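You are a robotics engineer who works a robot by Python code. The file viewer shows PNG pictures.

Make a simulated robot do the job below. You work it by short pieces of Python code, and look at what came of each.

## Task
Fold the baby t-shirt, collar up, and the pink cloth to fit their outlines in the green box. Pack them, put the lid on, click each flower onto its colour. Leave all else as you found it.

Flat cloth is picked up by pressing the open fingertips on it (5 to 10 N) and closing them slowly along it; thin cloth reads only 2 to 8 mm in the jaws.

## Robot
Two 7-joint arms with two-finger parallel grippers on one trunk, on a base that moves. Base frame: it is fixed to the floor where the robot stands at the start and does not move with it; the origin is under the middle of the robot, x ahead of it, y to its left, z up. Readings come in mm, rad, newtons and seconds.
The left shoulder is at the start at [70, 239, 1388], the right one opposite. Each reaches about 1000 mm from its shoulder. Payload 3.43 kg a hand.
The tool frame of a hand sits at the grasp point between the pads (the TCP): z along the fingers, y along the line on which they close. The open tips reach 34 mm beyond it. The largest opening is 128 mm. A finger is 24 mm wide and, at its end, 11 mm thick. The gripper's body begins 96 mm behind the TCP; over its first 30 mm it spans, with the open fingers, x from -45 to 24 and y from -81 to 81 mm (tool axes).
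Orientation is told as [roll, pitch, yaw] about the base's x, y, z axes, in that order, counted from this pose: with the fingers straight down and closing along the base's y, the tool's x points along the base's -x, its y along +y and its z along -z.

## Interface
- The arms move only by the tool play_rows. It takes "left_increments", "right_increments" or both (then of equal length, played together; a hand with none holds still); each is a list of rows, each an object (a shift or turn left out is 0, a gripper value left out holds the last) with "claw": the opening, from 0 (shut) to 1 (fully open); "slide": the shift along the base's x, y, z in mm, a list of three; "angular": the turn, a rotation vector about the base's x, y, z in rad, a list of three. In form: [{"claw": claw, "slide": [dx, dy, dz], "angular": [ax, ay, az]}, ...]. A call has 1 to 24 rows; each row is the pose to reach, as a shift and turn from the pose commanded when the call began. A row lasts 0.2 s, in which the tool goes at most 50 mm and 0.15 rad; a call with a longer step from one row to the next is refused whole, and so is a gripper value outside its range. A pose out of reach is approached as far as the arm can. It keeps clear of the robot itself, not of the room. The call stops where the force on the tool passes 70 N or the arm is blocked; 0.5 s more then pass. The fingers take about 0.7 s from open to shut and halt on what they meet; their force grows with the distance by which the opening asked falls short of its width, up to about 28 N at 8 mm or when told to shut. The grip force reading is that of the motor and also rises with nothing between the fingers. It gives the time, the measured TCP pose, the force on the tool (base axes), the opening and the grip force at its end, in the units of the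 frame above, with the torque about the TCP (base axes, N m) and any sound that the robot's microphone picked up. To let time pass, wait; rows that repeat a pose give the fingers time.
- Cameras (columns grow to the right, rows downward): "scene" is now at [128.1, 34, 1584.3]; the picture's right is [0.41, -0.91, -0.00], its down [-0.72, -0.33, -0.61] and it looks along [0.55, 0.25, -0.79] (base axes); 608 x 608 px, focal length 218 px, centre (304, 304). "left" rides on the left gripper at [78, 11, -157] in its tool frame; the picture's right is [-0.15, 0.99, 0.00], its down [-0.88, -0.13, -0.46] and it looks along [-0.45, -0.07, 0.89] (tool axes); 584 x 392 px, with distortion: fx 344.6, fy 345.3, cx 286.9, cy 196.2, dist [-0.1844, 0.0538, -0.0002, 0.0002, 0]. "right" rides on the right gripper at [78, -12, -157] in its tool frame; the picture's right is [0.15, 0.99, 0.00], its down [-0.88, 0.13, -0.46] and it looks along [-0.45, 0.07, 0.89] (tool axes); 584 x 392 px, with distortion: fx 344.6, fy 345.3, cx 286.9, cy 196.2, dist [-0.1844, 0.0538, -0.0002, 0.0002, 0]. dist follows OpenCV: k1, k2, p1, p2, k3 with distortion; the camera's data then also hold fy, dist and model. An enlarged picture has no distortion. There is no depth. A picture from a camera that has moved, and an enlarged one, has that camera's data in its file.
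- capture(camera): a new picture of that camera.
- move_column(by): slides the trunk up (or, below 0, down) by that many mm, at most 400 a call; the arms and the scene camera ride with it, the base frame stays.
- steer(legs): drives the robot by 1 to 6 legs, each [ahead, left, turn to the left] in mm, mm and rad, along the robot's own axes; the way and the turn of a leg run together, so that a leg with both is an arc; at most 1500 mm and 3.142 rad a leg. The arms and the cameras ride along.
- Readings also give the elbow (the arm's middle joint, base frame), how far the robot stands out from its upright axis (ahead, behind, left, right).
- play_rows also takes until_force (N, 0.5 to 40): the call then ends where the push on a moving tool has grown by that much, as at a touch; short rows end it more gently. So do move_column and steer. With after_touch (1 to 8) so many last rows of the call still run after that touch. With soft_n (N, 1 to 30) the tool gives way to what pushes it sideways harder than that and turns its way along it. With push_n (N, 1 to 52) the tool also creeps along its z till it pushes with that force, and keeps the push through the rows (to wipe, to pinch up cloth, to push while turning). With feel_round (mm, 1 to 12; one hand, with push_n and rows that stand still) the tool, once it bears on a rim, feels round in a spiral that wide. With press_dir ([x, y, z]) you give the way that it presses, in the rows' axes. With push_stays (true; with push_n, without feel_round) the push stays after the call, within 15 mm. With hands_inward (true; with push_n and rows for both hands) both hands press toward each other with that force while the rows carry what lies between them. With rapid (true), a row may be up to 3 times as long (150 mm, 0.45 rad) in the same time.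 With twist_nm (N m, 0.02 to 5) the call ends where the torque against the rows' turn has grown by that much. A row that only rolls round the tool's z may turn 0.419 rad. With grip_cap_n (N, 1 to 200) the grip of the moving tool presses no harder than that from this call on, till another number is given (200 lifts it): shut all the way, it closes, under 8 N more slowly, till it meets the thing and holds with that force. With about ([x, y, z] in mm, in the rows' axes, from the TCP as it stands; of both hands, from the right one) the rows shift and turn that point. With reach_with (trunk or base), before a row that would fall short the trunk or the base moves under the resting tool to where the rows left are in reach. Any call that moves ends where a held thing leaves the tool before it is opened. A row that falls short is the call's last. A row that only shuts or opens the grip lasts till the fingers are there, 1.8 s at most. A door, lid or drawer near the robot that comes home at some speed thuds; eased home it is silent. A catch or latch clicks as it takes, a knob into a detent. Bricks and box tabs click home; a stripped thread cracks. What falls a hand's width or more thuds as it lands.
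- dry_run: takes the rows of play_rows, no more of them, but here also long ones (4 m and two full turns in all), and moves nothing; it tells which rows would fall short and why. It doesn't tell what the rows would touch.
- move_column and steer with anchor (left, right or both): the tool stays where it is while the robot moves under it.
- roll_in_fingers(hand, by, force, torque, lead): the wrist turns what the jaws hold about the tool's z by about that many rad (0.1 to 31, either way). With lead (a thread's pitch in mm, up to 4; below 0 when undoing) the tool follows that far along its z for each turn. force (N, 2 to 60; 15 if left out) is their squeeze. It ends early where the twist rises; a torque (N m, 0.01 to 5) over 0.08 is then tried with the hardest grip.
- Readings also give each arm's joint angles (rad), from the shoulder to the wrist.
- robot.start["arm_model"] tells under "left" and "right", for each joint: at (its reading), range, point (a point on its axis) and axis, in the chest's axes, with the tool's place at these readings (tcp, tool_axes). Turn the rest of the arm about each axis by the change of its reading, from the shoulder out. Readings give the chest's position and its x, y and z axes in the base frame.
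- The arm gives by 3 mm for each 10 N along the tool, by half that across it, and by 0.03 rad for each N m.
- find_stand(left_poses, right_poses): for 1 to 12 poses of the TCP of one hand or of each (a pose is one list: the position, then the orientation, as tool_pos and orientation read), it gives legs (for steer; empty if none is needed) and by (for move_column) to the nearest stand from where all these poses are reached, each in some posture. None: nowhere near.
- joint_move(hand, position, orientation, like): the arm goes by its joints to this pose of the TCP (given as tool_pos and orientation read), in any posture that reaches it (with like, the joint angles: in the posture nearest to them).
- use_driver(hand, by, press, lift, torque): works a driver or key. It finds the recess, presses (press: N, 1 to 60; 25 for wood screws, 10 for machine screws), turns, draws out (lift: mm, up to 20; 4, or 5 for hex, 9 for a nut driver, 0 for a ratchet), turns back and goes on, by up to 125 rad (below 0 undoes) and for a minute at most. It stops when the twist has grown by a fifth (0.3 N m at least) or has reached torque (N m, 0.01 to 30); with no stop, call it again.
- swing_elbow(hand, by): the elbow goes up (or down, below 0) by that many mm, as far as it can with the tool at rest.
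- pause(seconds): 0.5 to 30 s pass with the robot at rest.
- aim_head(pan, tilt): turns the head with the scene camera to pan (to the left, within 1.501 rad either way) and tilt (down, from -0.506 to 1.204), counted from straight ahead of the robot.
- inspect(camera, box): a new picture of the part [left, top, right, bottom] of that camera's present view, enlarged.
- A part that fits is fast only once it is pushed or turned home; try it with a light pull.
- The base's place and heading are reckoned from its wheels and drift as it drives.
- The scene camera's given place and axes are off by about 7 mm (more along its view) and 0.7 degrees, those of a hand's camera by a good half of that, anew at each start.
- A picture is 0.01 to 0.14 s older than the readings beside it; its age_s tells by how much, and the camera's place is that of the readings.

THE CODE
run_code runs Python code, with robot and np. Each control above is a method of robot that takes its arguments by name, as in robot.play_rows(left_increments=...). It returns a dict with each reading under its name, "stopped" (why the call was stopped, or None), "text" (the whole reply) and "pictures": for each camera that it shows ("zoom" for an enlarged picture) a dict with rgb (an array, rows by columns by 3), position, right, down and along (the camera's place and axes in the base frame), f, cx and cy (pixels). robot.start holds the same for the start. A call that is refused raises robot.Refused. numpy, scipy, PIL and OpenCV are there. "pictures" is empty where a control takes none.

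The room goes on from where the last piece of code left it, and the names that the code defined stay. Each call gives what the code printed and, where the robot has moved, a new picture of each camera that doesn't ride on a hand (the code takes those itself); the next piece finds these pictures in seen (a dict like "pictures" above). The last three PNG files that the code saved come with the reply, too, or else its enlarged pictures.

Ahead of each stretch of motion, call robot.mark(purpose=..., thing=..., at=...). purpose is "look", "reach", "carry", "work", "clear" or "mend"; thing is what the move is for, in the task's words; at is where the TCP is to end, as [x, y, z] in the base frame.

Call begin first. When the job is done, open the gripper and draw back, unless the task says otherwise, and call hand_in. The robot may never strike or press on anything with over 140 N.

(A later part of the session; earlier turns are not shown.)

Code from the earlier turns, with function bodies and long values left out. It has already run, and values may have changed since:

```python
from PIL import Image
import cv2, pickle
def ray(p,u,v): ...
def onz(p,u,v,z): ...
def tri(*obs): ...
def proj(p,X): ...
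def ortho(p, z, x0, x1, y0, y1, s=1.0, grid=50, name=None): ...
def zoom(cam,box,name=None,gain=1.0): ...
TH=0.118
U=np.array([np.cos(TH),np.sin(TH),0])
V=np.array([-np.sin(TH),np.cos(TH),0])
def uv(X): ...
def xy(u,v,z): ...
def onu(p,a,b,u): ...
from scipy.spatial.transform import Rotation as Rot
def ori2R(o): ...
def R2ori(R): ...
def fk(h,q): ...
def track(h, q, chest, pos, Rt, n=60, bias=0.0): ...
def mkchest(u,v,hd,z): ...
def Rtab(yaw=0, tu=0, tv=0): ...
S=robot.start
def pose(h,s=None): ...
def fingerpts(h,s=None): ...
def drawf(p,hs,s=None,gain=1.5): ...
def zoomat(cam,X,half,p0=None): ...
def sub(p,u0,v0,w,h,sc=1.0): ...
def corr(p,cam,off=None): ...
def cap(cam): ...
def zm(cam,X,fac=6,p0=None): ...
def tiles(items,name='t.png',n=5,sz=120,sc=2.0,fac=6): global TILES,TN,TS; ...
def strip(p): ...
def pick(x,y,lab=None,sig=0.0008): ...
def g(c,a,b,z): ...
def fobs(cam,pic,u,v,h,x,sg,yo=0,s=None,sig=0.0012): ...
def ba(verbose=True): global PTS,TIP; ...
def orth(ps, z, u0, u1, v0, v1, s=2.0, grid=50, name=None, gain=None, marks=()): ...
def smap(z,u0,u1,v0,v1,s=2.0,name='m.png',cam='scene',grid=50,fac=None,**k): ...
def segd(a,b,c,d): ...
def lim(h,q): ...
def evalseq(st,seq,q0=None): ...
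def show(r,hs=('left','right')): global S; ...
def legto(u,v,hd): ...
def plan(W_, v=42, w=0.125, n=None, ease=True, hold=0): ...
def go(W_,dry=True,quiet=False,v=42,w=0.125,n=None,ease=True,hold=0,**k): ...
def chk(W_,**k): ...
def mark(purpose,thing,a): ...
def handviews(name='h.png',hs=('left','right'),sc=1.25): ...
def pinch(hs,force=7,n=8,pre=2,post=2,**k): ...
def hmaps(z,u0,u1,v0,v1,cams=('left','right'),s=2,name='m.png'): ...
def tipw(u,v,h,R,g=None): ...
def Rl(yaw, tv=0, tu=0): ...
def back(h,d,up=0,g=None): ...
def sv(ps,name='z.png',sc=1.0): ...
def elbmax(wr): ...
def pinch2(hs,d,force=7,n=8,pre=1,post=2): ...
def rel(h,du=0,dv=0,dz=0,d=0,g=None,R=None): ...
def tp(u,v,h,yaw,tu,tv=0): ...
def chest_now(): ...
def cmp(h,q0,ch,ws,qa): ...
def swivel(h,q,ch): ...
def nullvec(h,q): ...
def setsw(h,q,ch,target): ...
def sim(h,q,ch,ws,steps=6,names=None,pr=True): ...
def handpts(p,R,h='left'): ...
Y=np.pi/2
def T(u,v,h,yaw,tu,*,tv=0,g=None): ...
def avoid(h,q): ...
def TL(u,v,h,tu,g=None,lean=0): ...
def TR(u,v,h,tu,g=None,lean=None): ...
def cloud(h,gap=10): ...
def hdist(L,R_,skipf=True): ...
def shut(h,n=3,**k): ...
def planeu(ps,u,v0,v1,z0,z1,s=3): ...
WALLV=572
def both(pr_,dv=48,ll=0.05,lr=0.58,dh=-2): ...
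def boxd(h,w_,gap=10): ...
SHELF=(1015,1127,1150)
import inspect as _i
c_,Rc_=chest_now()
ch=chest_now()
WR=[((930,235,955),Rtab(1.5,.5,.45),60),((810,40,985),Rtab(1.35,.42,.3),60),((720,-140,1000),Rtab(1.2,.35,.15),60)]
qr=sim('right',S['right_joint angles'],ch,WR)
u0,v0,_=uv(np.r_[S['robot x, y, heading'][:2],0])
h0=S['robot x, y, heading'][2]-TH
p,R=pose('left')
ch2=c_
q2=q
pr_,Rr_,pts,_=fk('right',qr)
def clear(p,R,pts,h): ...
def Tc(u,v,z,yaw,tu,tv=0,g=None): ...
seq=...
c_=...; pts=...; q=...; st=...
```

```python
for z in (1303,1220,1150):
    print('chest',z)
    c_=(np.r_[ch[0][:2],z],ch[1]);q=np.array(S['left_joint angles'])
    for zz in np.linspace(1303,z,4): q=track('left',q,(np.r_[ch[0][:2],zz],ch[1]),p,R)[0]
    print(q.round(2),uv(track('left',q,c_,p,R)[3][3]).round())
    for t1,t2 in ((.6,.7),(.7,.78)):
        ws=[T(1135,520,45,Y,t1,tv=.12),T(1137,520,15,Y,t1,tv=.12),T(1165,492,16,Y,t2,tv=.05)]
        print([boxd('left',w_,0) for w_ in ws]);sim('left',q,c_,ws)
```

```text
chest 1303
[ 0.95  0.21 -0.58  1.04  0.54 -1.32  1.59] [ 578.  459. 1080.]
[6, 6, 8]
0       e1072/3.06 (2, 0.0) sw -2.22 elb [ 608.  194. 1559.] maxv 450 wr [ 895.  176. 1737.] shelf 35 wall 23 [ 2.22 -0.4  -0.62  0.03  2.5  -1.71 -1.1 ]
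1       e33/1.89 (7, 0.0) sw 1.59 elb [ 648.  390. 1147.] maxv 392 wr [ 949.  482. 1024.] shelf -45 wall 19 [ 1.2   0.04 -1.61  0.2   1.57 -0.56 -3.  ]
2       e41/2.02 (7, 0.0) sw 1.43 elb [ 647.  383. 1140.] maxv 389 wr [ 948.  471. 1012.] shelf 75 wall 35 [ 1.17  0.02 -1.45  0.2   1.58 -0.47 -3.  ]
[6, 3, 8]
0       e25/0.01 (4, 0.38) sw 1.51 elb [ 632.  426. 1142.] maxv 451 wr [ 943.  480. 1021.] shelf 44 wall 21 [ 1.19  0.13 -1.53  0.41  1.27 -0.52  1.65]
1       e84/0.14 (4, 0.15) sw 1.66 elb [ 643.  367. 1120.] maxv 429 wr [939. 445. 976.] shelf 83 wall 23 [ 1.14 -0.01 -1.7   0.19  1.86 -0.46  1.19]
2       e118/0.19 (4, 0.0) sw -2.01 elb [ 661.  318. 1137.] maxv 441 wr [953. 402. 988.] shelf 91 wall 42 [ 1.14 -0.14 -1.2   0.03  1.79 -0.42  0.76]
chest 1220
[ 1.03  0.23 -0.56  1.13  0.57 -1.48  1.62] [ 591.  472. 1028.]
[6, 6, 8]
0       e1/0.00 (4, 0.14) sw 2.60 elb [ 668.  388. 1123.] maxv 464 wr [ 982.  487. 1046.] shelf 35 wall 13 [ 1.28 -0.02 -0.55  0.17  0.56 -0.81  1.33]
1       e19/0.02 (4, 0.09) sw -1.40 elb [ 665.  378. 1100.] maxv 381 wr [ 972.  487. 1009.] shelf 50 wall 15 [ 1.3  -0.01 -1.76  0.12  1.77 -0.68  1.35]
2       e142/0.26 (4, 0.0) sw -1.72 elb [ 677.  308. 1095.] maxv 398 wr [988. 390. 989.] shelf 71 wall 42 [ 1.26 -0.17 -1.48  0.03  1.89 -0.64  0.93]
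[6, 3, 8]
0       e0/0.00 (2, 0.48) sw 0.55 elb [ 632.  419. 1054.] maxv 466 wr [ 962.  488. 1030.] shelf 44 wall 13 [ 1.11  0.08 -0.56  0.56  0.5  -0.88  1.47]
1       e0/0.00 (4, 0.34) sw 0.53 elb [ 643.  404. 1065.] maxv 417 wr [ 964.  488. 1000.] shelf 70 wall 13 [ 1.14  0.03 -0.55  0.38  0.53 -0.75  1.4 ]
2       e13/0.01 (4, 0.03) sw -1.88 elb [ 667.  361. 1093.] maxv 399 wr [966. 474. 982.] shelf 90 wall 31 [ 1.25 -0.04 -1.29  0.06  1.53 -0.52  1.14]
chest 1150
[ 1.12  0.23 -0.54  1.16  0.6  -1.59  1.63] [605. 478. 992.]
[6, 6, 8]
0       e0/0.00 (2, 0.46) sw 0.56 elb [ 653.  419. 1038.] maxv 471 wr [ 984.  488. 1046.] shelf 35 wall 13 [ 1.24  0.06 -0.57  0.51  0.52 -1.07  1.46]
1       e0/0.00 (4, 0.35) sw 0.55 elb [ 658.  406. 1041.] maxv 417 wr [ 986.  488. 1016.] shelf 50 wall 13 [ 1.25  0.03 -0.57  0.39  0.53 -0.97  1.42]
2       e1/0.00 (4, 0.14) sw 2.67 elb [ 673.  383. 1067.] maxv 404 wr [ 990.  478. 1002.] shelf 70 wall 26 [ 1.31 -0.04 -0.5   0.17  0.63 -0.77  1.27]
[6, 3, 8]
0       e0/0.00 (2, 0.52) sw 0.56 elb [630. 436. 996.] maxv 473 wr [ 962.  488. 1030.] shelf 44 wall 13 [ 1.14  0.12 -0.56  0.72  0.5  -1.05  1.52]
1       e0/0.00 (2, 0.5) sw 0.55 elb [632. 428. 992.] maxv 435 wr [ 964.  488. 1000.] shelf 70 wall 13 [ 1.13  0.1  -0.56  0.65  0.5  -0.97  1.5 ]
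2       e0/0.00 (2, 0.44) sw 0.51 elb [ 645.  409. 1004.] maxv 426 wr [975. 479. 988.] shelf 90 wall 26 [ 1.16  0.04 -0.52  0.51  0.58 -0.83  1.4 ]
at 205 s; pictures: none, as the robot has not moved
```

```python
pk=[T(600,-25,60,Y,0),T(600,-25,3,Y,0),T(640,-5,170,Y,.3),T(960,230,190,Y,.9),T(1140,255,105,Y,1.0),T(1045,255,18,Y,.45),T(1030,300,110,Y,.5)]
print('left');ql=sim('left',S['left_joint angles'],ch,[T(950,400,130,Y,.45),T(780,190,120,Y,.2)]+pk)
print('right');sim('right',S['right_joint angles'],ch,[T(930,235,130,Y,.4,tv=.3),T(760,90,110,Y,0.1,tv=.1)]+pk)
print('park');qr=sim('right',S['right_joint angles'],ch,[((930,225,950),Rtab(1.5,.5,.45),60),((850,0,960),Rtab(1.2,.35,.2),60),((820,-300,950),Rtab(.8,.2,0),60)])
fin=[Tc(1000,200,930,.6,.7),Tc(1040,-20,900,.1,.75),Tc(1080,-40,822,0,.75),Tc(1080,-40,905,0,.75),Tc(1081,354,905,0,.75),Tc(1081,354,870,0,.75),Tc(1000,300,950,0,.75),
 Tc(868,49,810,0,.75),Tc(1081,430,880,0.2,.75),Tc(857,-61,810,0,.75),Tc(1081,207,880,0,.75),Tc(863,-135,810,0,.75),Tc(1081,501,880,0,.75,.3),Tc(897,-193,810,0,.75),Tc(1081,278,880,0,.75)]
for st,z in (((320,40,-.1),1303),((320,40,-.1),1420)):
    print(st,z);c_=mkchest(*st,z)
    q=track('left',[0.42,0.46,0.2,1.67,0.37,-1.67,1.52],c_,p,R)[0];q=setsw('left',q,c_,.25)
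    sim('left',q,c_,fin)
```

```text
left
0       e0/0.00 (6, 0.4) sw 0.59 elb [ 526.  461. 1023.] maxv 464 wr [ 833.  400. 1153.] shelf 31 wall 46 [ 0.78  0.26 -0.59  1.53  0.54 -1.61  1.8 ]
1       e0/0.00 (6, 0.0) sw 0.73 elb [ 534.  417. 1004.] maxv 450 wr [ 726.  190. 1165.] shelf 92 wall 90 [ 0.75  0.18 -0.98  1.97  0.67 -2.01  2.44]
2       e10/0.06 (6, 0.0) sw 0.73 elb [546. 281. 976.] maxv 410 wr [ 600.  -25. 1110.] shelf 220 wall 226 [ 0.67 -0.12 -1.46  1.99  0.75 -2.01  3.  ]
3       e0/0.00 (6, 0.06) sw 0.68 elb [515. 286. 952.] maxv 286 wr [ 600.  -25. 1053.] shelf 352 wall 221 [ 0.59 -0.08 -1.48  1.9   0.63 -1.95  2.93]
4       e53/0.28 (6, 0.0) sw 0.84 elb [ 601.  278. 1031.] maxv 289 wr [ 554.   -4. 1212.] shelf 337 wall 229 [ 0.85 -0.17 -1.43  2.24  0.7  -2.01  3.  ]
5       e0/0.00 (7, 0.3) sw 1.21 elb [ 559.  508. 1105.] maxv 508 wr [ 749.  230. 1138.] shelf 107 wall -1 [ 1.05  0.37 -1.37  1.88  0.31 -1.27  2.7 ]
6       e0/0.00 (7, 0.42) sw 1.22 elb [ 617.  405. 1098.] maxv 498 wr [ 913.  255. 1031.] shelf 59 wall 102 [ 1.06  0.09 -1.38  1.03  0.26 -0.66  2.58]
7       e0/0.00 (2, 0.47) sw 1.32 elb [ 632.  399. 1120.] maxv 412 wr [ 928.  255. 1041.] shelf 61 wall 108 [ 1.12  0.07 -1.47  0.97  0.89 -1.    2.22]
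8       e0/0.00 (2, 0.65) sw 1.35 elb [ 613.  475. 1159.] maxv 475 wr [ 901.  300. 1127.] shelf 35 wall 32 [ 1.21  0.25 -1.44  1.27  0.9  -1.11  2.29]
right
0       e0/0.00 (6, 0.5) sw 1.06 elb [ 810. -176. 1081.] maxv -124 wr [ 829.  155. 1148.] shelf 24 wall 332 [ 0.97  0.36 -1.17  1.77  0.65 -1.51 -0.07]
1       e0/0.00 (6, 0.15) sw 1.05 elb [ 784. -254. 1052.] maxv -190 wr [ 733.   63. 1157.] shelf 101 wall 438 [ 0.83  0.52 -1.13  2.21  0.92 -1.86  0.2 ]
2       e14/0.04 (4, 0.0) sw 1.12 elb [ 731. -323. 1017.] maxv -266 wr [ 608.  -19. 1100.] shelf 192 wall 526 [ 0.64  0.65 -1.37  2.51  0.81 -1.92  0.49]
3       e0/0.00 (4, 0.08) sw 1.15 elb [ 716. -340. 1010.] maxv -325 wr [ 600.  -25. 1053.] shelf 241 wall 532 [ 0.59  0.68 -1.45  2.44  0.67 -1.77  0.41]
4       e65/0.23 (4, 0.0) sw 1.47 elb [ 849. -188. 1164.] maxv -188 wr [ 606.   47. 1176.] shelf 104 wall 460 [ 1.23  0.43 -1.73  2.51  1.03 -2.01  1.06]
5       e0/0.00 (6, 0.34) sw 1.81 elb [ 853.  -66. 1263.] maxv -66 wr [ 748.  230. 1138.] shelf 87 wall 277 [ 1.5   0.16 -1.95  1.76  0.63 -1.66  0.56]
6       e0/0.00 (2, 0.45) sw 1.90 elb [ 827.  -28. 1195.] maxv -28 wr [ 913.  255. 1031.] shelf 59 wall 252 [ 1.35  0.05 -2.03  1.03  0.49 -1.16  0.37]
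7       e0/0.00 (2, 0.48) sw 1.74 elb [ 825.  -37. 1177.] maxv -32 wr [ 927.  255. 1041.] shelf 60 wall 252 [ 1.3   0.07 -1.87  0.99  1.01 -1.1  -0.02]
8       e0/0.00 (2, 0.43) sw 1.74 elb [ 830.  -14. 1230.] maxv -14 wr [ 900.  300. 1127.] shelf 35 wall 207 [ 1.42  0.03 -1.84  1.09  1.03 -1.24  0.05]
park
0       e0/0.00 (6, 0.66) sw 1.05 elb [ 801. -208. 1067.] maxv -129 wr [ 828.  122. 1137.] shelf 23 wall 343 [ 0.91  0.43 -1.13  1.84  0.56 -1.35 -0.05]
1       e0/0.00 (4, 0.2) sw 1.15 elb [ 762. -372. 1085.] maxv -234 wr [ 771.  -47. 1177.] shelf 83 wall 521 [ 0.75  0.8  -0.96  2.31  0.78 -1.69  0.32]
2       e0/0.00 (4, 0.18) sw 1.87 elb [ 620. -576. 1302.] maxv -416 wr [ 773. -300. 1181.] shelf 123 wall 783 [ 0.38  1.6  -0.82  2.33  1.07 -1.16  0.44]
(320, 40, -0.1) 1303
0       e0/0.00 (6, 0.4) sw 0.44 elb [610. 365. 936.] maxv 416 wr [ 848.  200. 1110.] shelf 21 wall 142 [ 0.4   0.29 -0.37  1.96  0.1  -1.61  1.12]
1       e0/0.00 (2, 0.43) sw 0.48 elb [679. 233. 972.] maxv 345 wr [ 879.  -20. 1073.] shelf 59 wall 274 [ 0.63  0.03 -0.77  1.53 -0.11 -1.48  0.96]
2       e0/0.00 (2, 0.38) sw 0.53 elb [689. 208. 985.] maxv 231 wr [919. -40. 995.] shelf 79 wall 299 [ 0.67 -0.03 -0.82  1.19 -0.12 -1.21  0.94]
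3       e0/0.00 (2, 0.39) sw 0.53 elb [ 708.  213. 1001.] maxv 213 wr [ 919.  -40. 1078.] shelf 45 wall 294 [ 0.73 -0.01 -0.79  1.36 -0.07 -1.4   0.88]
4       e0/0.00 (6, 0.83) sw 0.89 elb [ 625.  508. 1018.] maxv 508 wr [ 920.  354. 1078.] shelf 44 wall -1 [ 0.5   0.68 -0.49  1.67  0.43 -1.17  0.59]
5       e0/0.00 (4, 0.9) sw 0.89 elb [ 618.  501. 1007.] maxv 507 wr [ 920.  354. 1043.] shelf 48 wall 6 [ 0.47  0.66 -0.5   1.61  0.39 -1.1   0.58]
6       e0/0.00 (4, 0.49) sw 0.87 elb [ 603.  513. 1007.] maxv 513 wr [ 839.  300. 1123.] shelf 67 wall -6 [ 0.43  0.69 -0.48  2.02  0.35 -1.43  0.74]
7       e0/0.00 (6, 0.5) sw 0.46 elb [541. 332. 900.] maxv 487 wr [707.  49. 983.] shelf 112 wall 175 [ 0.25  0.23 -0.88  1.94 -0.28 -1.51  0.98]
8       e0/0.00 (4, 0.95) sw 0.99 elb [ 602.  543. 1033.] maxv 543 wr [ 920.  430. 1053.] shelf 59 wall -36 [ 0.45  0.78 -0.45  1.57  0.54 -1.01  0.69]
9       e0/0.00 (2, 0.42) sw 0.35 elb [558. 237. 902.] maxv 517 wr [696. -61. 983.] shelf 96 wall 270 [ 0.32  0.02 -0.99  1.75 -0.38 -1.56  1.05]
10      e0/0.00 (6, 0.73) sw 0.75 elb [660. 413. 986.] maxv 413 wr [ 920.  207. 1053.] shelf 59 wall 94 [ 0.57  0.44 -0.64  1.64  0.19 -1.28  0.74]
11      e0/0.00 (2, 0.27) sw 0.31 elb [571. 170. 919.] maxv 381 wr [ 702. -135.  983.] shelf 95 wall 337 [ 0.38 -0.13 -1.03  1.55 -0.42 -1.53  1.1 ]
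12      e0/0.00 (6, 0.87) sw 1.04 elb [ 609.  546. 1041.] maxv 546 wr [ 927.  431. 1045.] shelf 58 wall -39 [ 0.49  0.79 -0.52  1.53  0.26 -1.13  0.66]
13      e0/0.00 (2, 0.14) sw 0.32 elb [597. 114. 951.] maxv 506 wr [ 736. -193.  983.] shelf 89 wall 393 [ 0.48 -0.26 -1.02  1.29 -0.4  -1.45  1.15]
14      e0/0.00 (6, 0.8) sw 0.84 elb [ 643.  464. 1000.] maxv 464 wr [ 920.  278. 1053.] shelf 59 wall 43 [ 0.54  0.57 -0.6   1.65  0.3  -1.2   0.69]
(320, 40, -0.1) 1420
0       e0/0.00 (2, 0.62) sw 0.35 elb [ 553.  341. 1022.] maxv 394 wr [ 848.  200. 1110.] shelf 21 wall 166 [ 0.25  0.22 -0.32  1.76 -0.01 -1.3   1.06]
1       e0/0.00 (2, 0.35) sw 0.32 elb [ 630.  208. 1058.] maxv 321 wr [ 879.  -20. 1073.] shelf 59 wall 299 [ 0.49 -0.05 -0.67  1.29 -0.27 -1.17  0.94]
2       e0/0.00 (2, 0.26) sw 0.37 elb [ 667.  161. 1095.] maxv 203 wr [919. -40. 995.] shelf 79 wall 346 [ 0.63 -0.15 -0.71  0.77 -0.32 -0.85  1.  ]
3       e0/0.00 (2, 0.31) sw 0.37 elb [ 666.  184. 1088.] maxv 184 wr [ 919.  -40. 1078.] shelf 45 wall 323 [ 0.61 -0.09 -0.69  1.09 -0.23 -1.1   0.87]
4       e0/0.00 (2, 0.98) sw 0.86 elb [ 604.  473. 1096.] maxv 473 wr [ 920.  354. 1078.] shelf 44 wall 34 [ 0.41  0.58 -0.49  1.44  0.32 -0.92  0.54]
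5       e0/0.00 (2, 0.95) sw 0.85 elb [ 603.  461. 1088.] maxv 471 wr [ 920.  354. 1043.] shelf 48 wall 46 [ 0.4   0.54 -0.5   1.35  0.3  -0.83  0.53]
6       e0/0.00 (4, 0.69) sw 0.81 elb [ 558.  482. 1078.] maxv 482 wr [ 839.  300. 1123.] shelf 67 wall 25 [ 0.27  0.59 -0.46  1.83  0.21 -1.18  0.68]
7       e0/0.00 (2, 0.52) sw 0.23 elb [475. 294. 997.] maxv 455 wr [707.  49. 983.] shelf 112 wall 213 [ 0.09  0.12 -0.72  1.64 -0.44 -1.14  0.95]
8       e0/0.00 (2, 1.06) sw 0.97 elb [ 596.  504. 1112.] maxv 504 wr [ 920.  430. 1053.] shelf 59 wall 3 [ 0.4   0.66 -0.48  1.3   0.46 -0.76  0.63]
9       e0/0.00 (2, 0.32) sw 0.08 elb [ 490.  206. 1004.] maxv 475 wr [696. -61. 983.] shelf 96 wall 301 [ 0.15 -0.08 -0.82  1.44 -0.57 -1.17  1.04]
10      e0/0.00 (2, 0.73) sw 0.64 elb [ 626.  373. 1064.] maxv 373 wr [ 920.  207. 1053.] shelf 59 wall 134 [ 0.45  0.33 -0.57  1.38  0.06 -1.    0.68]
11      e0/0.00 (2, 0.18) sw 0.03 elb [ 511.  141. 1024.] maxv 341 wr [ 702. -135.  983.] shelf 95 wall 366 [ 0.23 -0.23 -0.85  1.23 -0.64 -1.15  1.12]
12      e0/0.00 (2, 1.03) sw 0.93 elb [ 601.  492. 1107.] maxv 492 wr [ 927.  431. 1045.] shelf 58 wall 15 [ 0.41  0.63 -0.45  1.25  0.11 -0.89  0.62]
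13      e0/0.00 (2, 0.04) sw 0.06 elb [ 554.   80. 1064.] maxv 452 wr [ 736. -193.  983.] shelf 89 wall 427 [ 0.37 -0.37 -0.84  0.91 -0.66 -1.07  1.22]
14      e0/0.00 (2, 0.87) sw 0.80 elb [ 619.  430. 1082.] maxv 430 wr [ 920.  278. 1053.] shelf 59 wall 77 [ 0.45  0.47 -0.59  1.4   0.18 -0.93  0.67]
at 205 s; pictures: none, as the robot has not moved
```

```python
def run(h,q,ch,ws,steps=4):
    q=np.array(q,float);c,Rc=ch;p,R,_,_=fk(h,q);p=Rc@p+c;R=Rc@R;o=dict(e=0,m=9,j4=9,wall=999,shelf=999,ev=-999)
    for a,R2,*_ in ws:
        p2=xy(*a);rv=Rot.from_matrix(R2@R.T).as_rotvec()
        for t in np.linspace(0,1,steps+1)[1:]:
            Rt=Rot.from_rotvec(rv*t).as_matrix()@R;pt=p+(p2-p)*t
            q,e1,e2,pts=track(h,avoid(h,q),ch,pt,Rt,n=25);cl=clear(pt,Rt,pts,h)
            o['e']=max(o['e'],e1);o['m']=min(o['m'],lim(h,q)[1]);o['j4']=min(o['j4'],q[3]);o['ev']=max(o['ev'],uv(pts[3])[1]);o['shelf']=min(o['shelf'],cl[0]);o['wall']=min(o['wall'],cl[1])
        p,R=p2,R2
    return q,{k:round(float(v),2) if k in('m','j4') else round(float(v)) for k,v in o.items()}
hem=[T(1095,505,65,Y,.42,tv=.1),T(1128,520,35,Y,.28,tv=.15),T(1130,520,10,Y,.25,tv=.15),T(1160,495,12,Y,.36,tv=.12),T(1075,480,50,Y,.3,tv=.1),T(1075,480,20,Y,.2,tv=.1),T(1030,450,110,Y,.5,tv=.1)]
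pk2=[T(800,220,100,.9,.3),T(600,-25,50,Y,0),T(600,-25,3,Y,0),T(650,5,150,Y,.5),T(960,230,190,Y,.9),T(1140,255,105,Y,1.0),T(1045,255,18,Y,.45),T(1010,200,130,Y,.6)]
import time;t0=time.time()
for st in ((260,-25,-.35),(275,-5,-.2),(290,12,-.15),(290,12,-.3),(245,-50,-.45)):
    q=setsw('left',S['left_joint angles'],ch,0.2);mx=0
    for t in np.linspace(0,1,7)[1:]:
        c_=mkchest(u0+5+(st[0]-u0)*t,v0+(st[1]-v0)*t,h0+(st[2]-h0)*t,1303)
        q,e1,e2,pts=track('left',q,c_,p,R);mx=max(mx,uv(pts[3])[1])
    q,o1=run('left',q,c_,hem)
    c2=mkchest(*st,1420);pp,RR,_,_=fk('left',q)
    for zz in (1340,1380,1420): q=track('left',q,mkchest(*st,zz),c_[1]@pp+c_[0],c_[1]@RR)[0]
    q,o2=run('left',q,c2,pk2);q=setsw('left',q,c2,.3);q,o3=run('left',q,c2,fin)
    print(st,round(mx),'\n  hem',o1,'\n  pink',o2,'\n  fin',o3)
print(time.time()-t0)
```

```text
(260, -25, -0.35) 413 
  hem {'e': 0, 'm': 0.27, 'j4': 0.3, 'wall': 19, 'shelf': -8, 'ev': 405} 
  pink {'e': 0, 'm': 0.04, 'j4': 1.29, 'wall': 128, 'shelf': 47, 'ev': 372} 
  fin {'e': 0, 'm': 0.39, 'j4': 1.0, 'wall': 19, 'shelf': 41, 'ev': 488}
(275, -5, -0.2) 421 
  hem {'e': 0, 'm': 0.26, 'j4': 0.3, 'wall': 19, 'shelf': -8, 'ev': 417} 
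  pink {'e': 0, 'm': 0.04, 'j4': 1.24, 'wall': 126, 'shelf': 47, 'ev': 381} 
  fin {'e': 0, 'm': 0.26, 'j4': 0.82, 'wall': 9, 'shelf': 41, 'ev': 498}
(290, 12, -0.15) 431 
  hem {'e': 0, 'm': 0.36, 'j4': 0.53, 'wall': 19, 'shelf': -8, 'ev': 427} 
  pink {'e': 0, 'm': 0.05, 'j4': 1.26, 'wall': 118, 'shelf': 47, 'ev': 389} 
  fin {'e': 0, 'm': 0.2, 'j4': 0.77, 'wall': -4, 'shelf': 41, 'ev': 511}
(290, 12, -0.3) 434 
  hem {'e': 0, 'm': 0.35, 'j4': 0.78, 'wall': 19, 'shelf': -8, 'ev': 431} 
  pink {'e': 0, 'm': 0.05, 'j4': 1.39, 'wall': 115, 'shelf': 47, 'ev': 392} 
  fin {'e': 0, 'm': 0.3, 'j4': 1.0, 'wall': -14, 'shelf': 41, 'ev': 521}
(245, -50, -0.45) 406 
  hem {'e': 1560, 'm': 0.0, 'j4': 0.03, 'wall': -323, 'shelf': -62, 'ev': 547} 
  pink {'e': 665, 'm': 0.0, 'j4': 1.5, 'wall': 35, 'shelf': -62, 'ev': 472} 
  fin {'e': 476, 'm': 0.0, 'j4': 1.21, 'wall': 19, 'shelf': -62, 'ev': 488}
2.513758659362793
at 205 s; pictures: none, as the robot has not moved
```

```python
Wp={'right':[((955,215,945),Rtab(1.45,.55,.42),60),((875,-5,955),Rtab(1.1,.5,.15),60)],
    'left':[T(1036,472,116,Y,.51,tv=.03,g=60),T(1032,452,114,Y,.52,tv=0,g=60)]}
for h in Wp: sim(h,S[h+'_joint angles'],ch,Wp[h])
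print([hdist(l,r) for l,r in zip(Wp['left'],Wp['right'])])
mark('clear','baby t-shirt',Wp['right'][-1][0])
go(Wp)
a=zm('left',xy(1080,430,800),1.3);c=zm('scene',xy(1090,440,810),7)
sv([a,c],'z.png',1.2)
_=hmaps(797,960,1210,320,560,cams=('scene','left'),s=3)
```

```text
0       e0/0.00 (6, 0.67) sw 1.06 elb [ 800. -211. 1067.] maxv -129 wr [ 842.  119. 1129.] shelf 22 wall 346 [ 0.91  0.43 -1.12  1.8   0.51 -1.33 -0.04]
1       e0/0.00 (4, 0.21) sw 1.14 elb [ 756. -367. 1072.] maxv -237 wr [ 763.  -40. 1160.] shelf 70 wall 515 [ 0.72  0.78 -0.98  2.3   0.57 -1.72  0.38]
0       e0/0.00 (2, 0.61) sw 0.59 elb [ 572.  456. 1070.] maxv 460 wr [ 904.  464. 1132.] shelf 36 wall 41 [ 0.92  0.21 -0.57  1.1   0.55 -1.33  1.61]
1       e0/0.00 (2, 0.61) sw 0.58 elb [ 567.  452. 1060.] maxv 455 wr [ 898.  452. 1128.] shelf 32 wall 55 [ 0.89  0.21 -0.57  1.14  0.56 -1.34  1.63]
[149, 319]
10 rows
t 208.0 stopped: None | base [286.6, 46.5, 0.494] chest z 1302.1
  right [874.9  -5.6 954.7] z-axis [ 0.48  0.15 -0.87] x-axis [-0.33 -0.88 -0.33] F [0.6 0.3 1. ] gap 59.8 gf 0.1 elb [ 753. -368. 1071.] q [ 0.71  0.78 -0.97  2.32  0.57 -1.73  0.38]
  left [1015.2  452.2  923.9] z-axis [ 0.5   0.   -0.87] x-axis [-0.   -1.   -0.01] F [ 0.6 -0.9 -2. ] gap 60.5 gf 0.1 elb [ 563.  453. 1058.] q [ 0.89  0.21 -0.57  1.17  0.55 -1.35  1.63]
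  > left joints allow a turn about the tool's z of: [5.061, -1.92]
  > right joints allow a turn about the tool's z of: [3.316, -4.363]
at 208 s; pictures: scene, z.png, m.png
```

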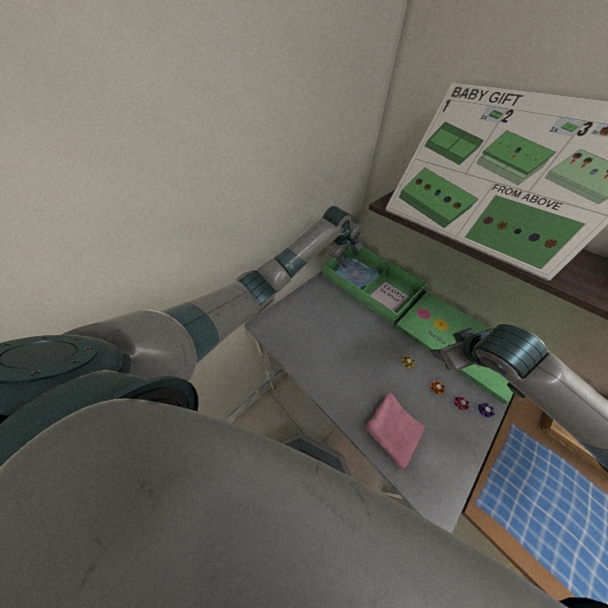

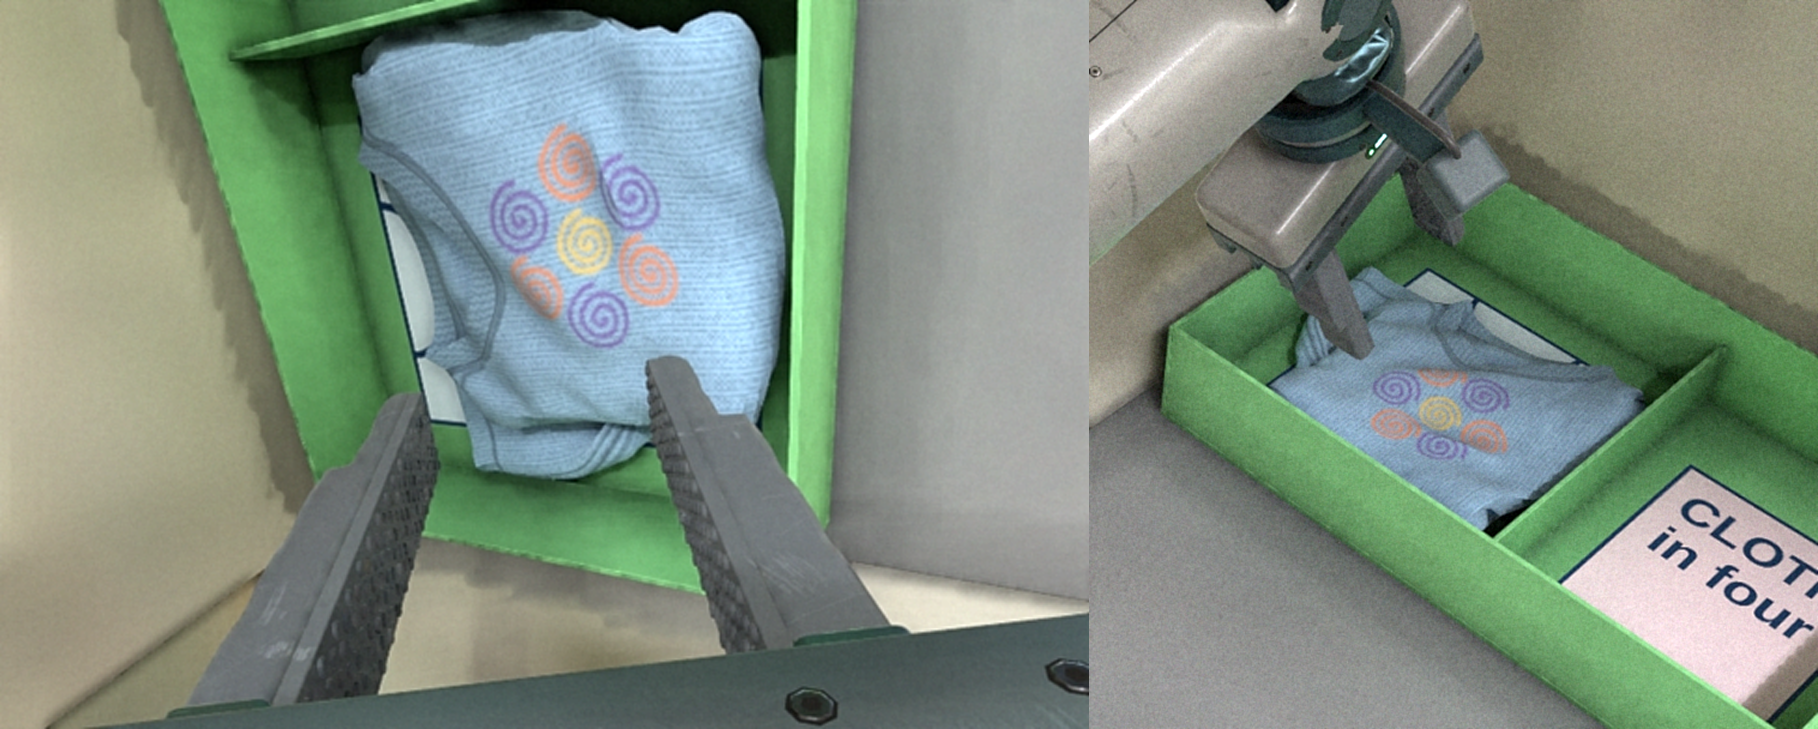

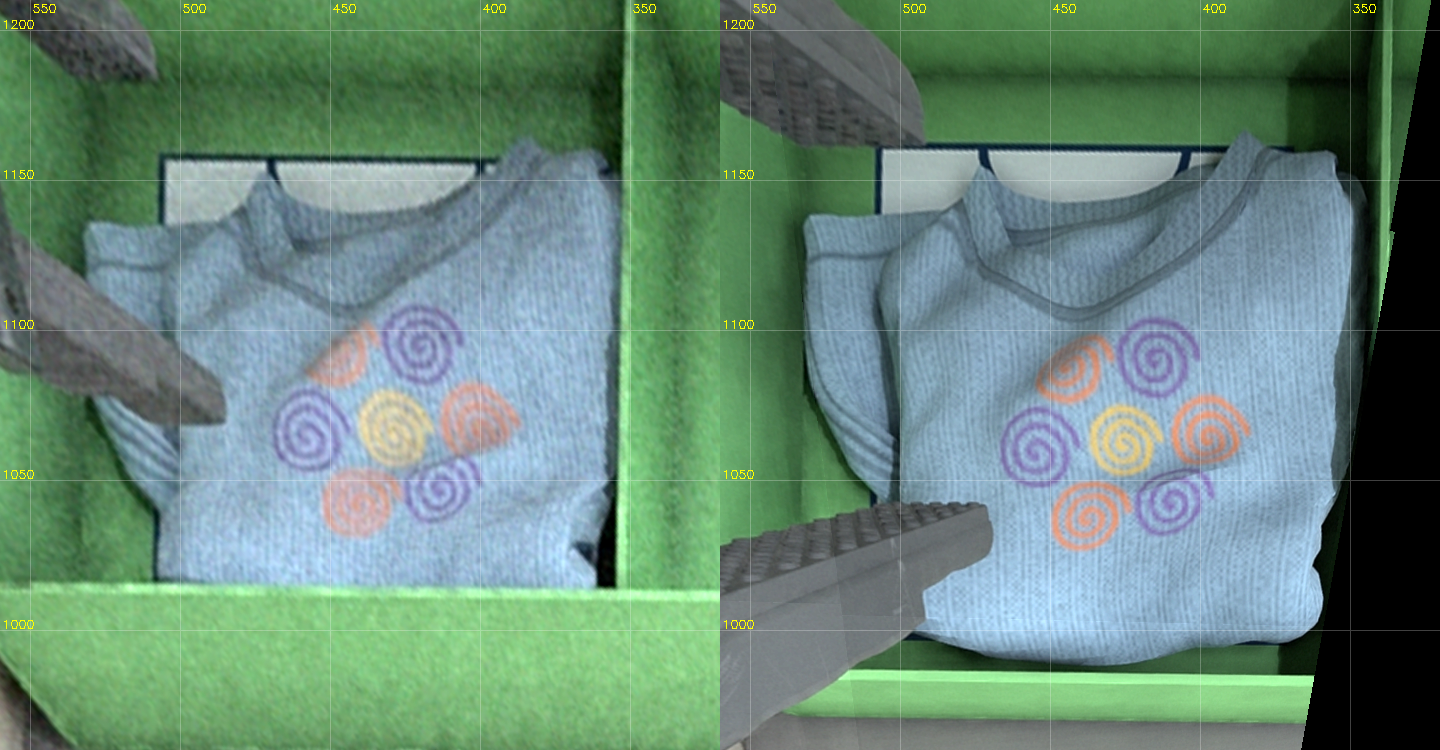

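```python
def br(p,g=0.6):
    im=p['rgb'].astype(float);im=(np.clip(im/np.percentile(im,99.7),0,1)**g*255).astype(np.uint8);return {**p,'rgb':im}
a=zm('left',xy(1110,352,800),3.5);b=zm('left',xy(1100,505,800),3.5)
sv([br(a),br(b)],'z.png',1.0)
c=zm('scene',xy(1110,360,800),14);d=zm('scene',xy(1100,510,800),14)
sv([br(c),br(d)],'z2.png',1.3)
```

```text
at 208 s; pictures: z.png, z2.png
```

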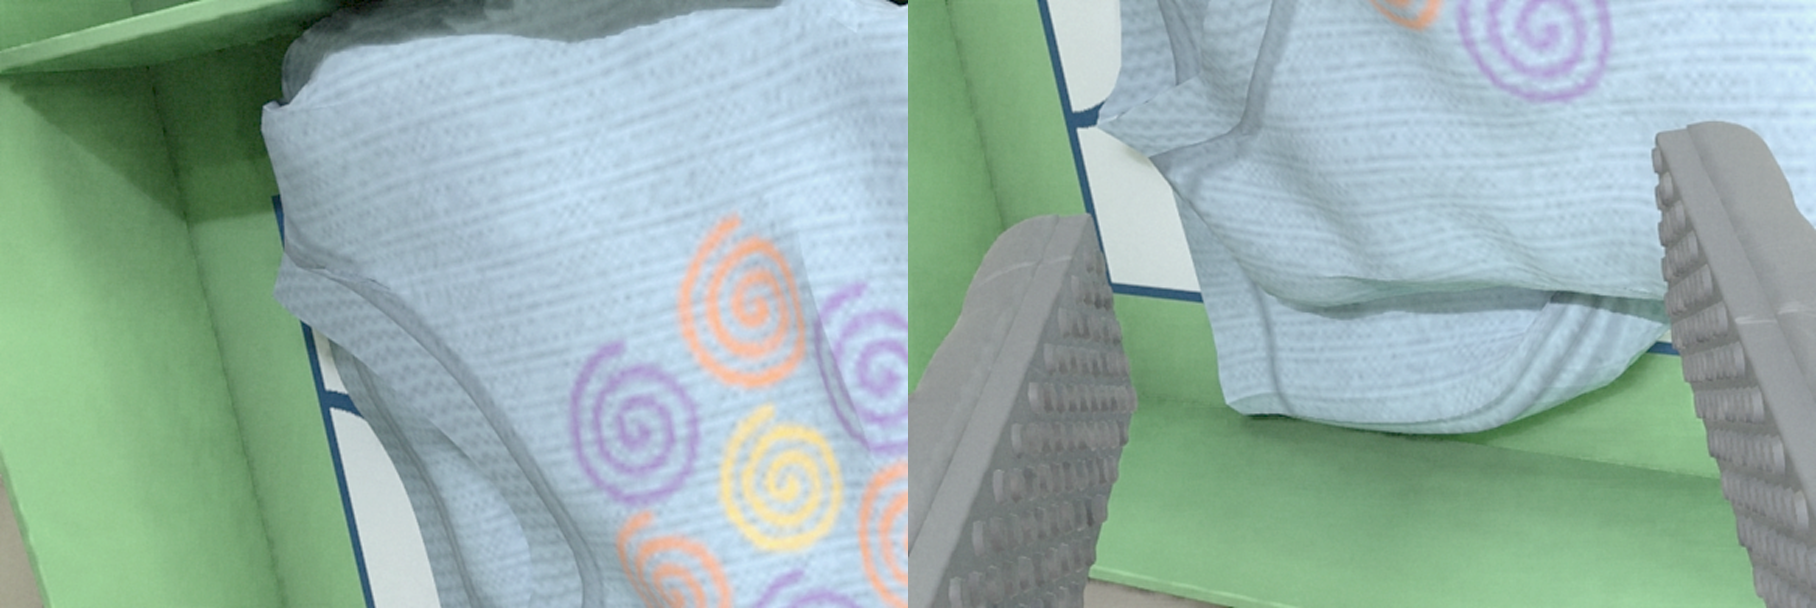

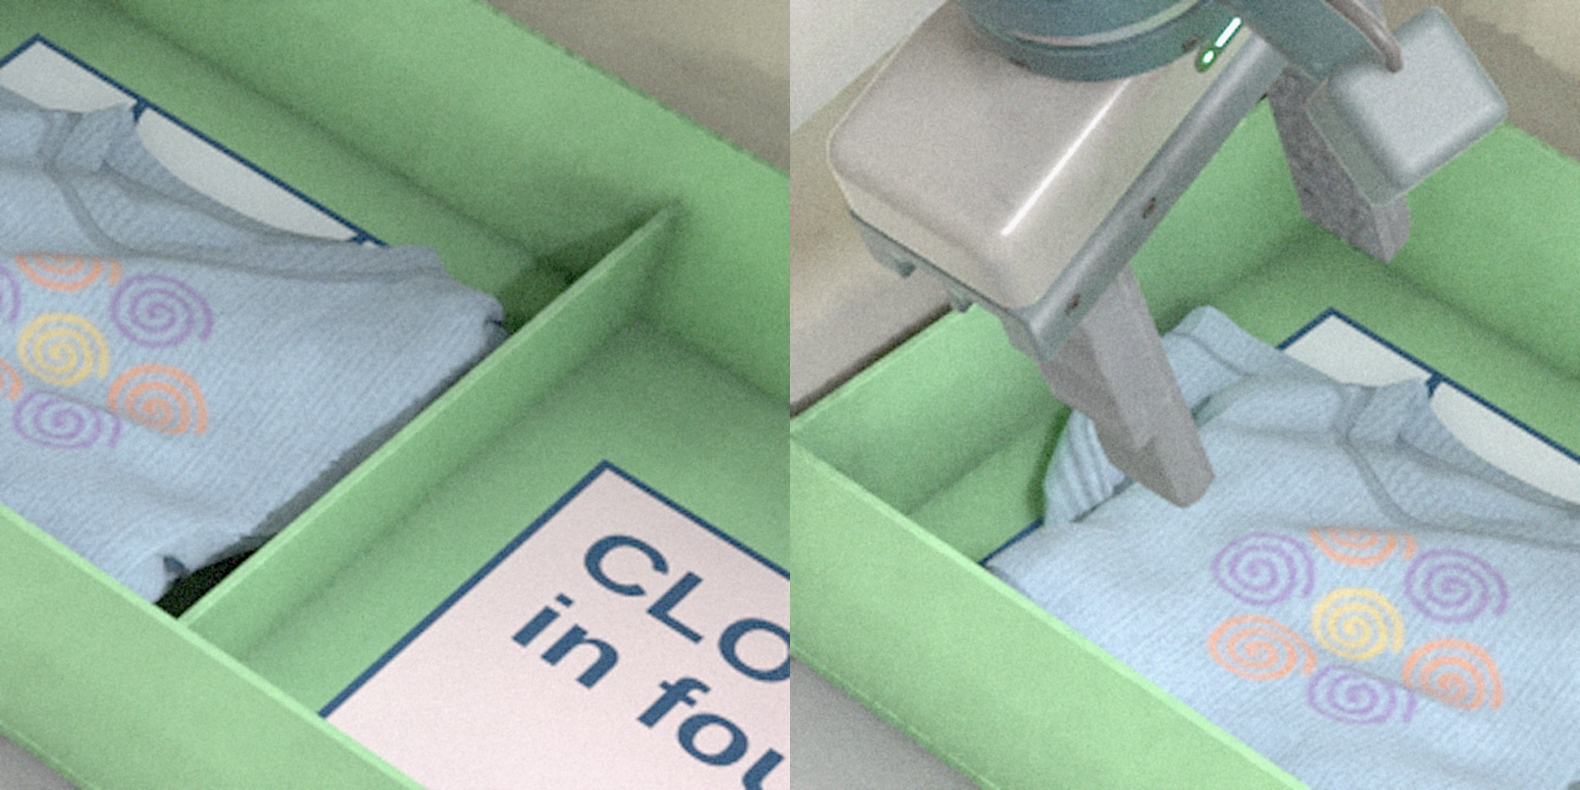

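```python
ch=chest_now();p,R=pose('left')
q=setsw('left',S['left_joint angles'],ch,0.15);e_=uv(track('left',q,ch,p,R)[3][3]);print(e_.round(),q.round(2))
st=(268,-14,-.38);print(legto(*st))
for t in np.linspace(0,1,7)[1:]:
    c_=mkchest(u0+5+(st[0]-u0)*t,v0+(st[1]-v0)*t,h0+(st[2]-h0)*t,1303)
    q,e1,e2,pts=track('left',q,c_,p,R);print(q.round(2),uv(pts[3]).round(),'sw %.2f'%swivel('left',q,c_), 'leg',round(np.hypot(565-(u0+(st[0]-u0)*t),-208-(v0+(st[1]-v0)*t))))
hem=[T(1095,505,55,Y,.48,tv=.08),T(1130,520,35,Y,.38,tv=.12),T(1132,520,10,Y,.36,tv=.12),T(1160,498,12,Y,.4,tv=.1),T(1130,440,60,Y,.55,tv=0),T(1110,365,45,Y,.5,tv=0),T(1110,365,14,Y,.45,tv=0),T(1110,390,14,Y,.45,tv=0),T(1030,400,110,Y,.55,tv=0)]
sim('left',q,c_,hem);print([boxd('left',w_,0) for w_ in hem])
```

```text
[ 581.  382. 1035.] [ 0.81  0.02 -0.18  1.17  0.25 -1.45  1.38]
[-22.5618255034623, -27.12165618930825, -0.756]
[ 0.75  0.13 -0.1   1.27  0.27 -1.5   1.39] [ 587.  386. 1016.] sw 0.17 leg 353
[ 0.67  0.25 -0.    1.38  0.31 -1.54  1.41] [ 592.  389. 1000.] sw 0.21 leg 353
[ 0.58  0.36  0.11  1.47  0.35 -1.58  1.42] [597. 393. 988.] sw 0.24 leg 353
[ 0.47  0.46  0.25  1.55  0.39 -1.6   1.44] [600. 395. 980.] sw 0.29 leg 354
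[ 0.34  0.55  0.42  1.6   0.45 -1.62  1.44] [602. 395. 976.] sw 0.33 leg 354
[ 0.19  0.61  0.61  1.64  0.5  -1.62  1.43] [604. 391. 974.] sw 0.37 leg 355
0       e0/0.00 (6, 0.63) sw 0.38 elb [ 653.  390. 1006.] maxv 392 wr [ 971.  483. 1074.] shelf 28 wall 19 [ 0.34  0.67  0.5   1.22  0.41 -1.38  1.34]
1       e0/0.00 (6, 0.71) sw 0.35 elb [ 711.  378. 1052.] maxv 389 wr [1031.  488. 1064.] shelf 23 wall 13 [ 0.56  0.71  0.36  0.88  0.33 -1.3   1.3 ]
2       e0/0.00 (4, 0.73) sw 0.34 elb [ 720.  372. 1059.] maxv 377 wr [1038.  488. 1041.] shelf 26 wall 13 [ 0.6   0.7   0.34  0.76  0.32 -1.23  1.27]
3       e0/0.00 (4, 0.64) sw 0.29 elb [ 739.  357. 1071.] maxv 370 wr [1055.  471. 1039.] shelf 26 wall 30 [ 0.68  0.68  0.31  0.67  0.3  -1.16  1.27]
4       e0/0.00 (6, 0.67) sw 0.31 elb [668. 360. 999.] maxv 361 wr [ 989.  440. 1070.] shelf 3 wall 67 [ 0.4   0.6   0.46  1.23  0.42 -1.34  1.36]
5       e0/0.00 (6, 0.57) sw 0.29 elb [657. 325. 973.] maxv 354 wr [ 981.  365. 1062.] shelf 3 wall 142 [ 0.38  0.5   0.4   1.38  0.34 -1.43  1.48]
6       e0/0.00 (6, 0.61) sw 0.29 elb [663. 320. 976.] maxv 324 wr [ 993.  365. 1037.] shelf 14 wall 142 [ 0.4   0.5   0.38  1.28  0.33 -1.4   1.47]
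7       e0/0.00 (6, 0.62) sw 0.31 elb [664. 333. 982.] maxv 333 wr [ 993.  390. 1037.] shelf 31 wall 117 [ 0.4   0.53  0.4   1.24  0.36 -1.38  1.43]
8       e0/0.00 (6, 0.39) sw 0.35 elb [596. 365. 955.] maxv 365 wr [ 889.  400. 1120.] shelf 22 wall 107 [ 0.18  0.53  0.56  1.74  0.44 -1.62  1.51]
[21, 6, 6, 19, 50, 13, 13, 29, 59]
at 208 s; pictures: none, as the robot has not moved
```

```python
mark('reach','baby t-shirt',tuple(uv(p)))
r=robot.swing_elbow(hand='left',by=-22);show(r,('left',))
if uv(S['left_elbow'])[1]<425:
    r=robot.steer(legs=[legto(*st)],anchor='left');show(r)
_=hmaps(783,960,1210,320,560,cams=('scene','left'),s=3)
```

```text
t 209.2 stopped: None | base [286.6, 46.5, 0.494] chest z 1301.8
  left [1015.1  452.8  923.8] z-axis [ 0.5   0.   -0.87] x-axis [-0.   -1.   -0.01] F [ 0.   0.  -1.2] gap 60.5 gf 0.1 elb [ 571.  414. 1039.] q [ 0.84  0.1  -0.34  1.17  0.38 -1.42  1.49]
t 215.7 stopped: None | base [267.8, 14.5, -0.248] chest z 1302.3
  left [1005.7  466.2  923.1] z-axis [ 0.5   0.01 -0.87] x-axis [ 0.02 -1.   -0.  ] F [ 0.5 -0.8 -2.5] gap 60.5 gf 0.0 elb [572. 445. 999.] q [ 0.07  0.73  0.52  1.65  0.64 -1.52  1.59]
  right [ 688.8 -419.5  954.6] z-axis [ 0.45 -0.21 -0.87] x-axis [-0.84 -0.43 -0.33] F [ 0.8 -0.5  1. ] gap 59.8 gf 0.0 elb [ 355. -607. 1070.] q [ 0.72  0.78 -0.97  2.31  0.57 -1.73  0.37]
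at 216 s; pictures: scene, m.png
```

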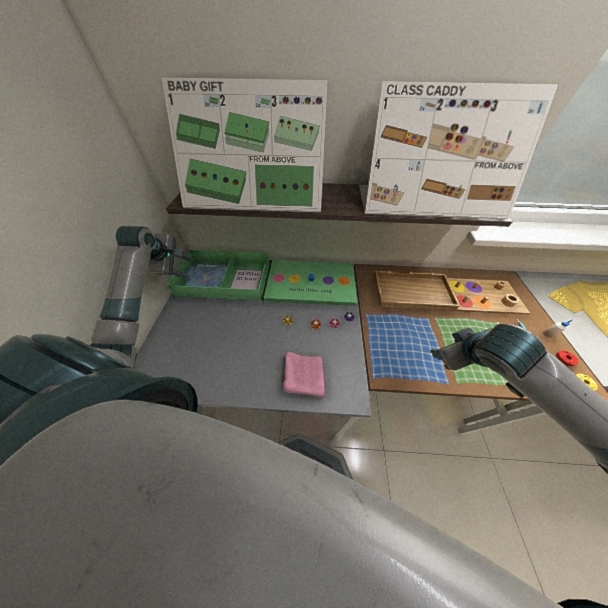

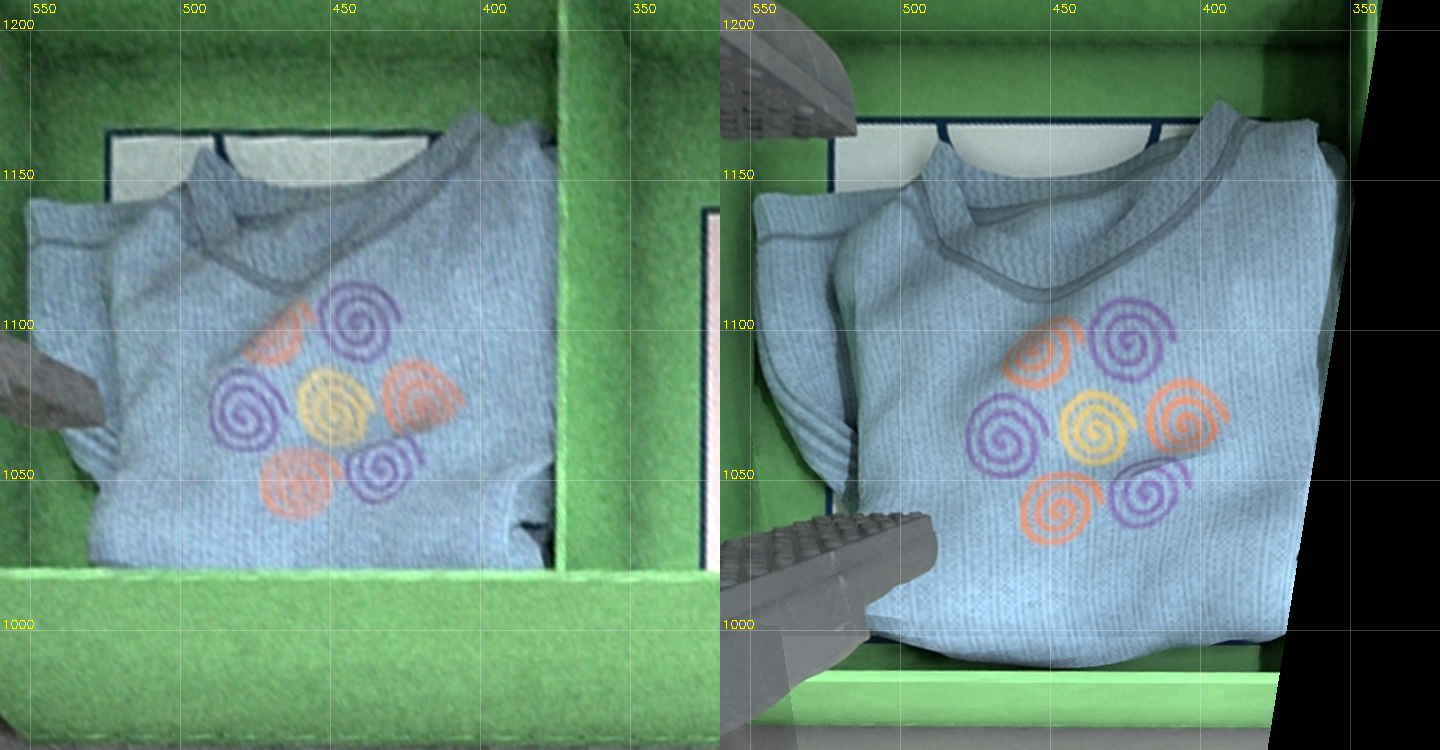

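```python
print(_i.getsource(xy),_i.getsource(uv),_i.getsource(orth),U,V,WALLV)
_=smap(780,520,1240,-260,600,s=1.4,name='m.png')
```

```text
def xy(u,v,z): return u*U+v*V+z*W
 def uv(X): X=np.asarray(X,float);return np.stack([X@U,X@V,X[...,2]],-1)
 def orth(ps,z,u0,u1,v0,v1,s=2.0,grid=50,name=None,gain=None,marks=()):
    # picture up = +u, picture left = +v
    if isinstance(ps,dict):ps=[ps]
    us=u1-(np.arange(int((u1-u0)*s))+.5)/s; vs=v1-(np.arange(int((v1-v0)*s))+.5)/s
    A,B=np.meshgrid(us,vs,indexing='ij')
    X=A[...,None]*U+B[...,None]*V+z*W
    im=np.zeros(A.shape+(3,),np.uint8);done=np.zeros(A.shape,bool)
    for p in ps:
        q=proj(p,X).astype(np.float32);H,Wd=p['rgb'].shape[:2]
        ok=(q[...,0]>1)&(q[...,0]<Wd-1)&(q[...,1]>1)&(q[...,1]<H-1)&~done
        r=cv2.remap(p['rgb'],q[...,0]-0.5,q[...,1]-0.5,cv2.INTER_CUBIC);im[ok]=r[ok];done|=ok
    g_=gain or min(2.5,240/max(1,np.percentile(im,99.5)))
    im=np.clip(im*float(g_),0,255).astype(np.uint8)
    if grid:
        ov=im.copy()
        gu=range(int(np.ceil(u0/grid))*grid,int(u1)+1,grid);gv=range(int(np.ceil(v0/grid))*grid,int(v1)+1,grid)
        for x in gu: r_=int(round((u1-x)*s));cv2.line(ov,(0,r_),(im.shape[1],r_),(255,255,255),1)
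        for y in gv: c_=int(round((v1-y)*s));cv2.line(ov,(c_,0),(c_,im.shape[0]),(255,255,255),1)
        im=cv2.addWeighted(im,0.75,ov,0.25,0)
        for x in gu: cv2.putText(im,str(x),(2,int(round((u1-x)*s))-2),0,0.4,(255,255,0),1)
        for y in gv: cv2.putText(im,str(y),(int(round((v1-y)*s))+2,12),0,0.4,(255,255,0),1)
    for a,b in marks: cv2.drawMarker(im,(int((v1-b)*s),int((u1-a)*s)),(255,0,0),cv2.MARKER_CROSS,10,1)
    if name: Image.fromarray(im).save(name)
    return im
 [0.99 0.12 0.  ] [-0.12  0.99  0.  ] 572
at 216 s; pictures: m.png
```

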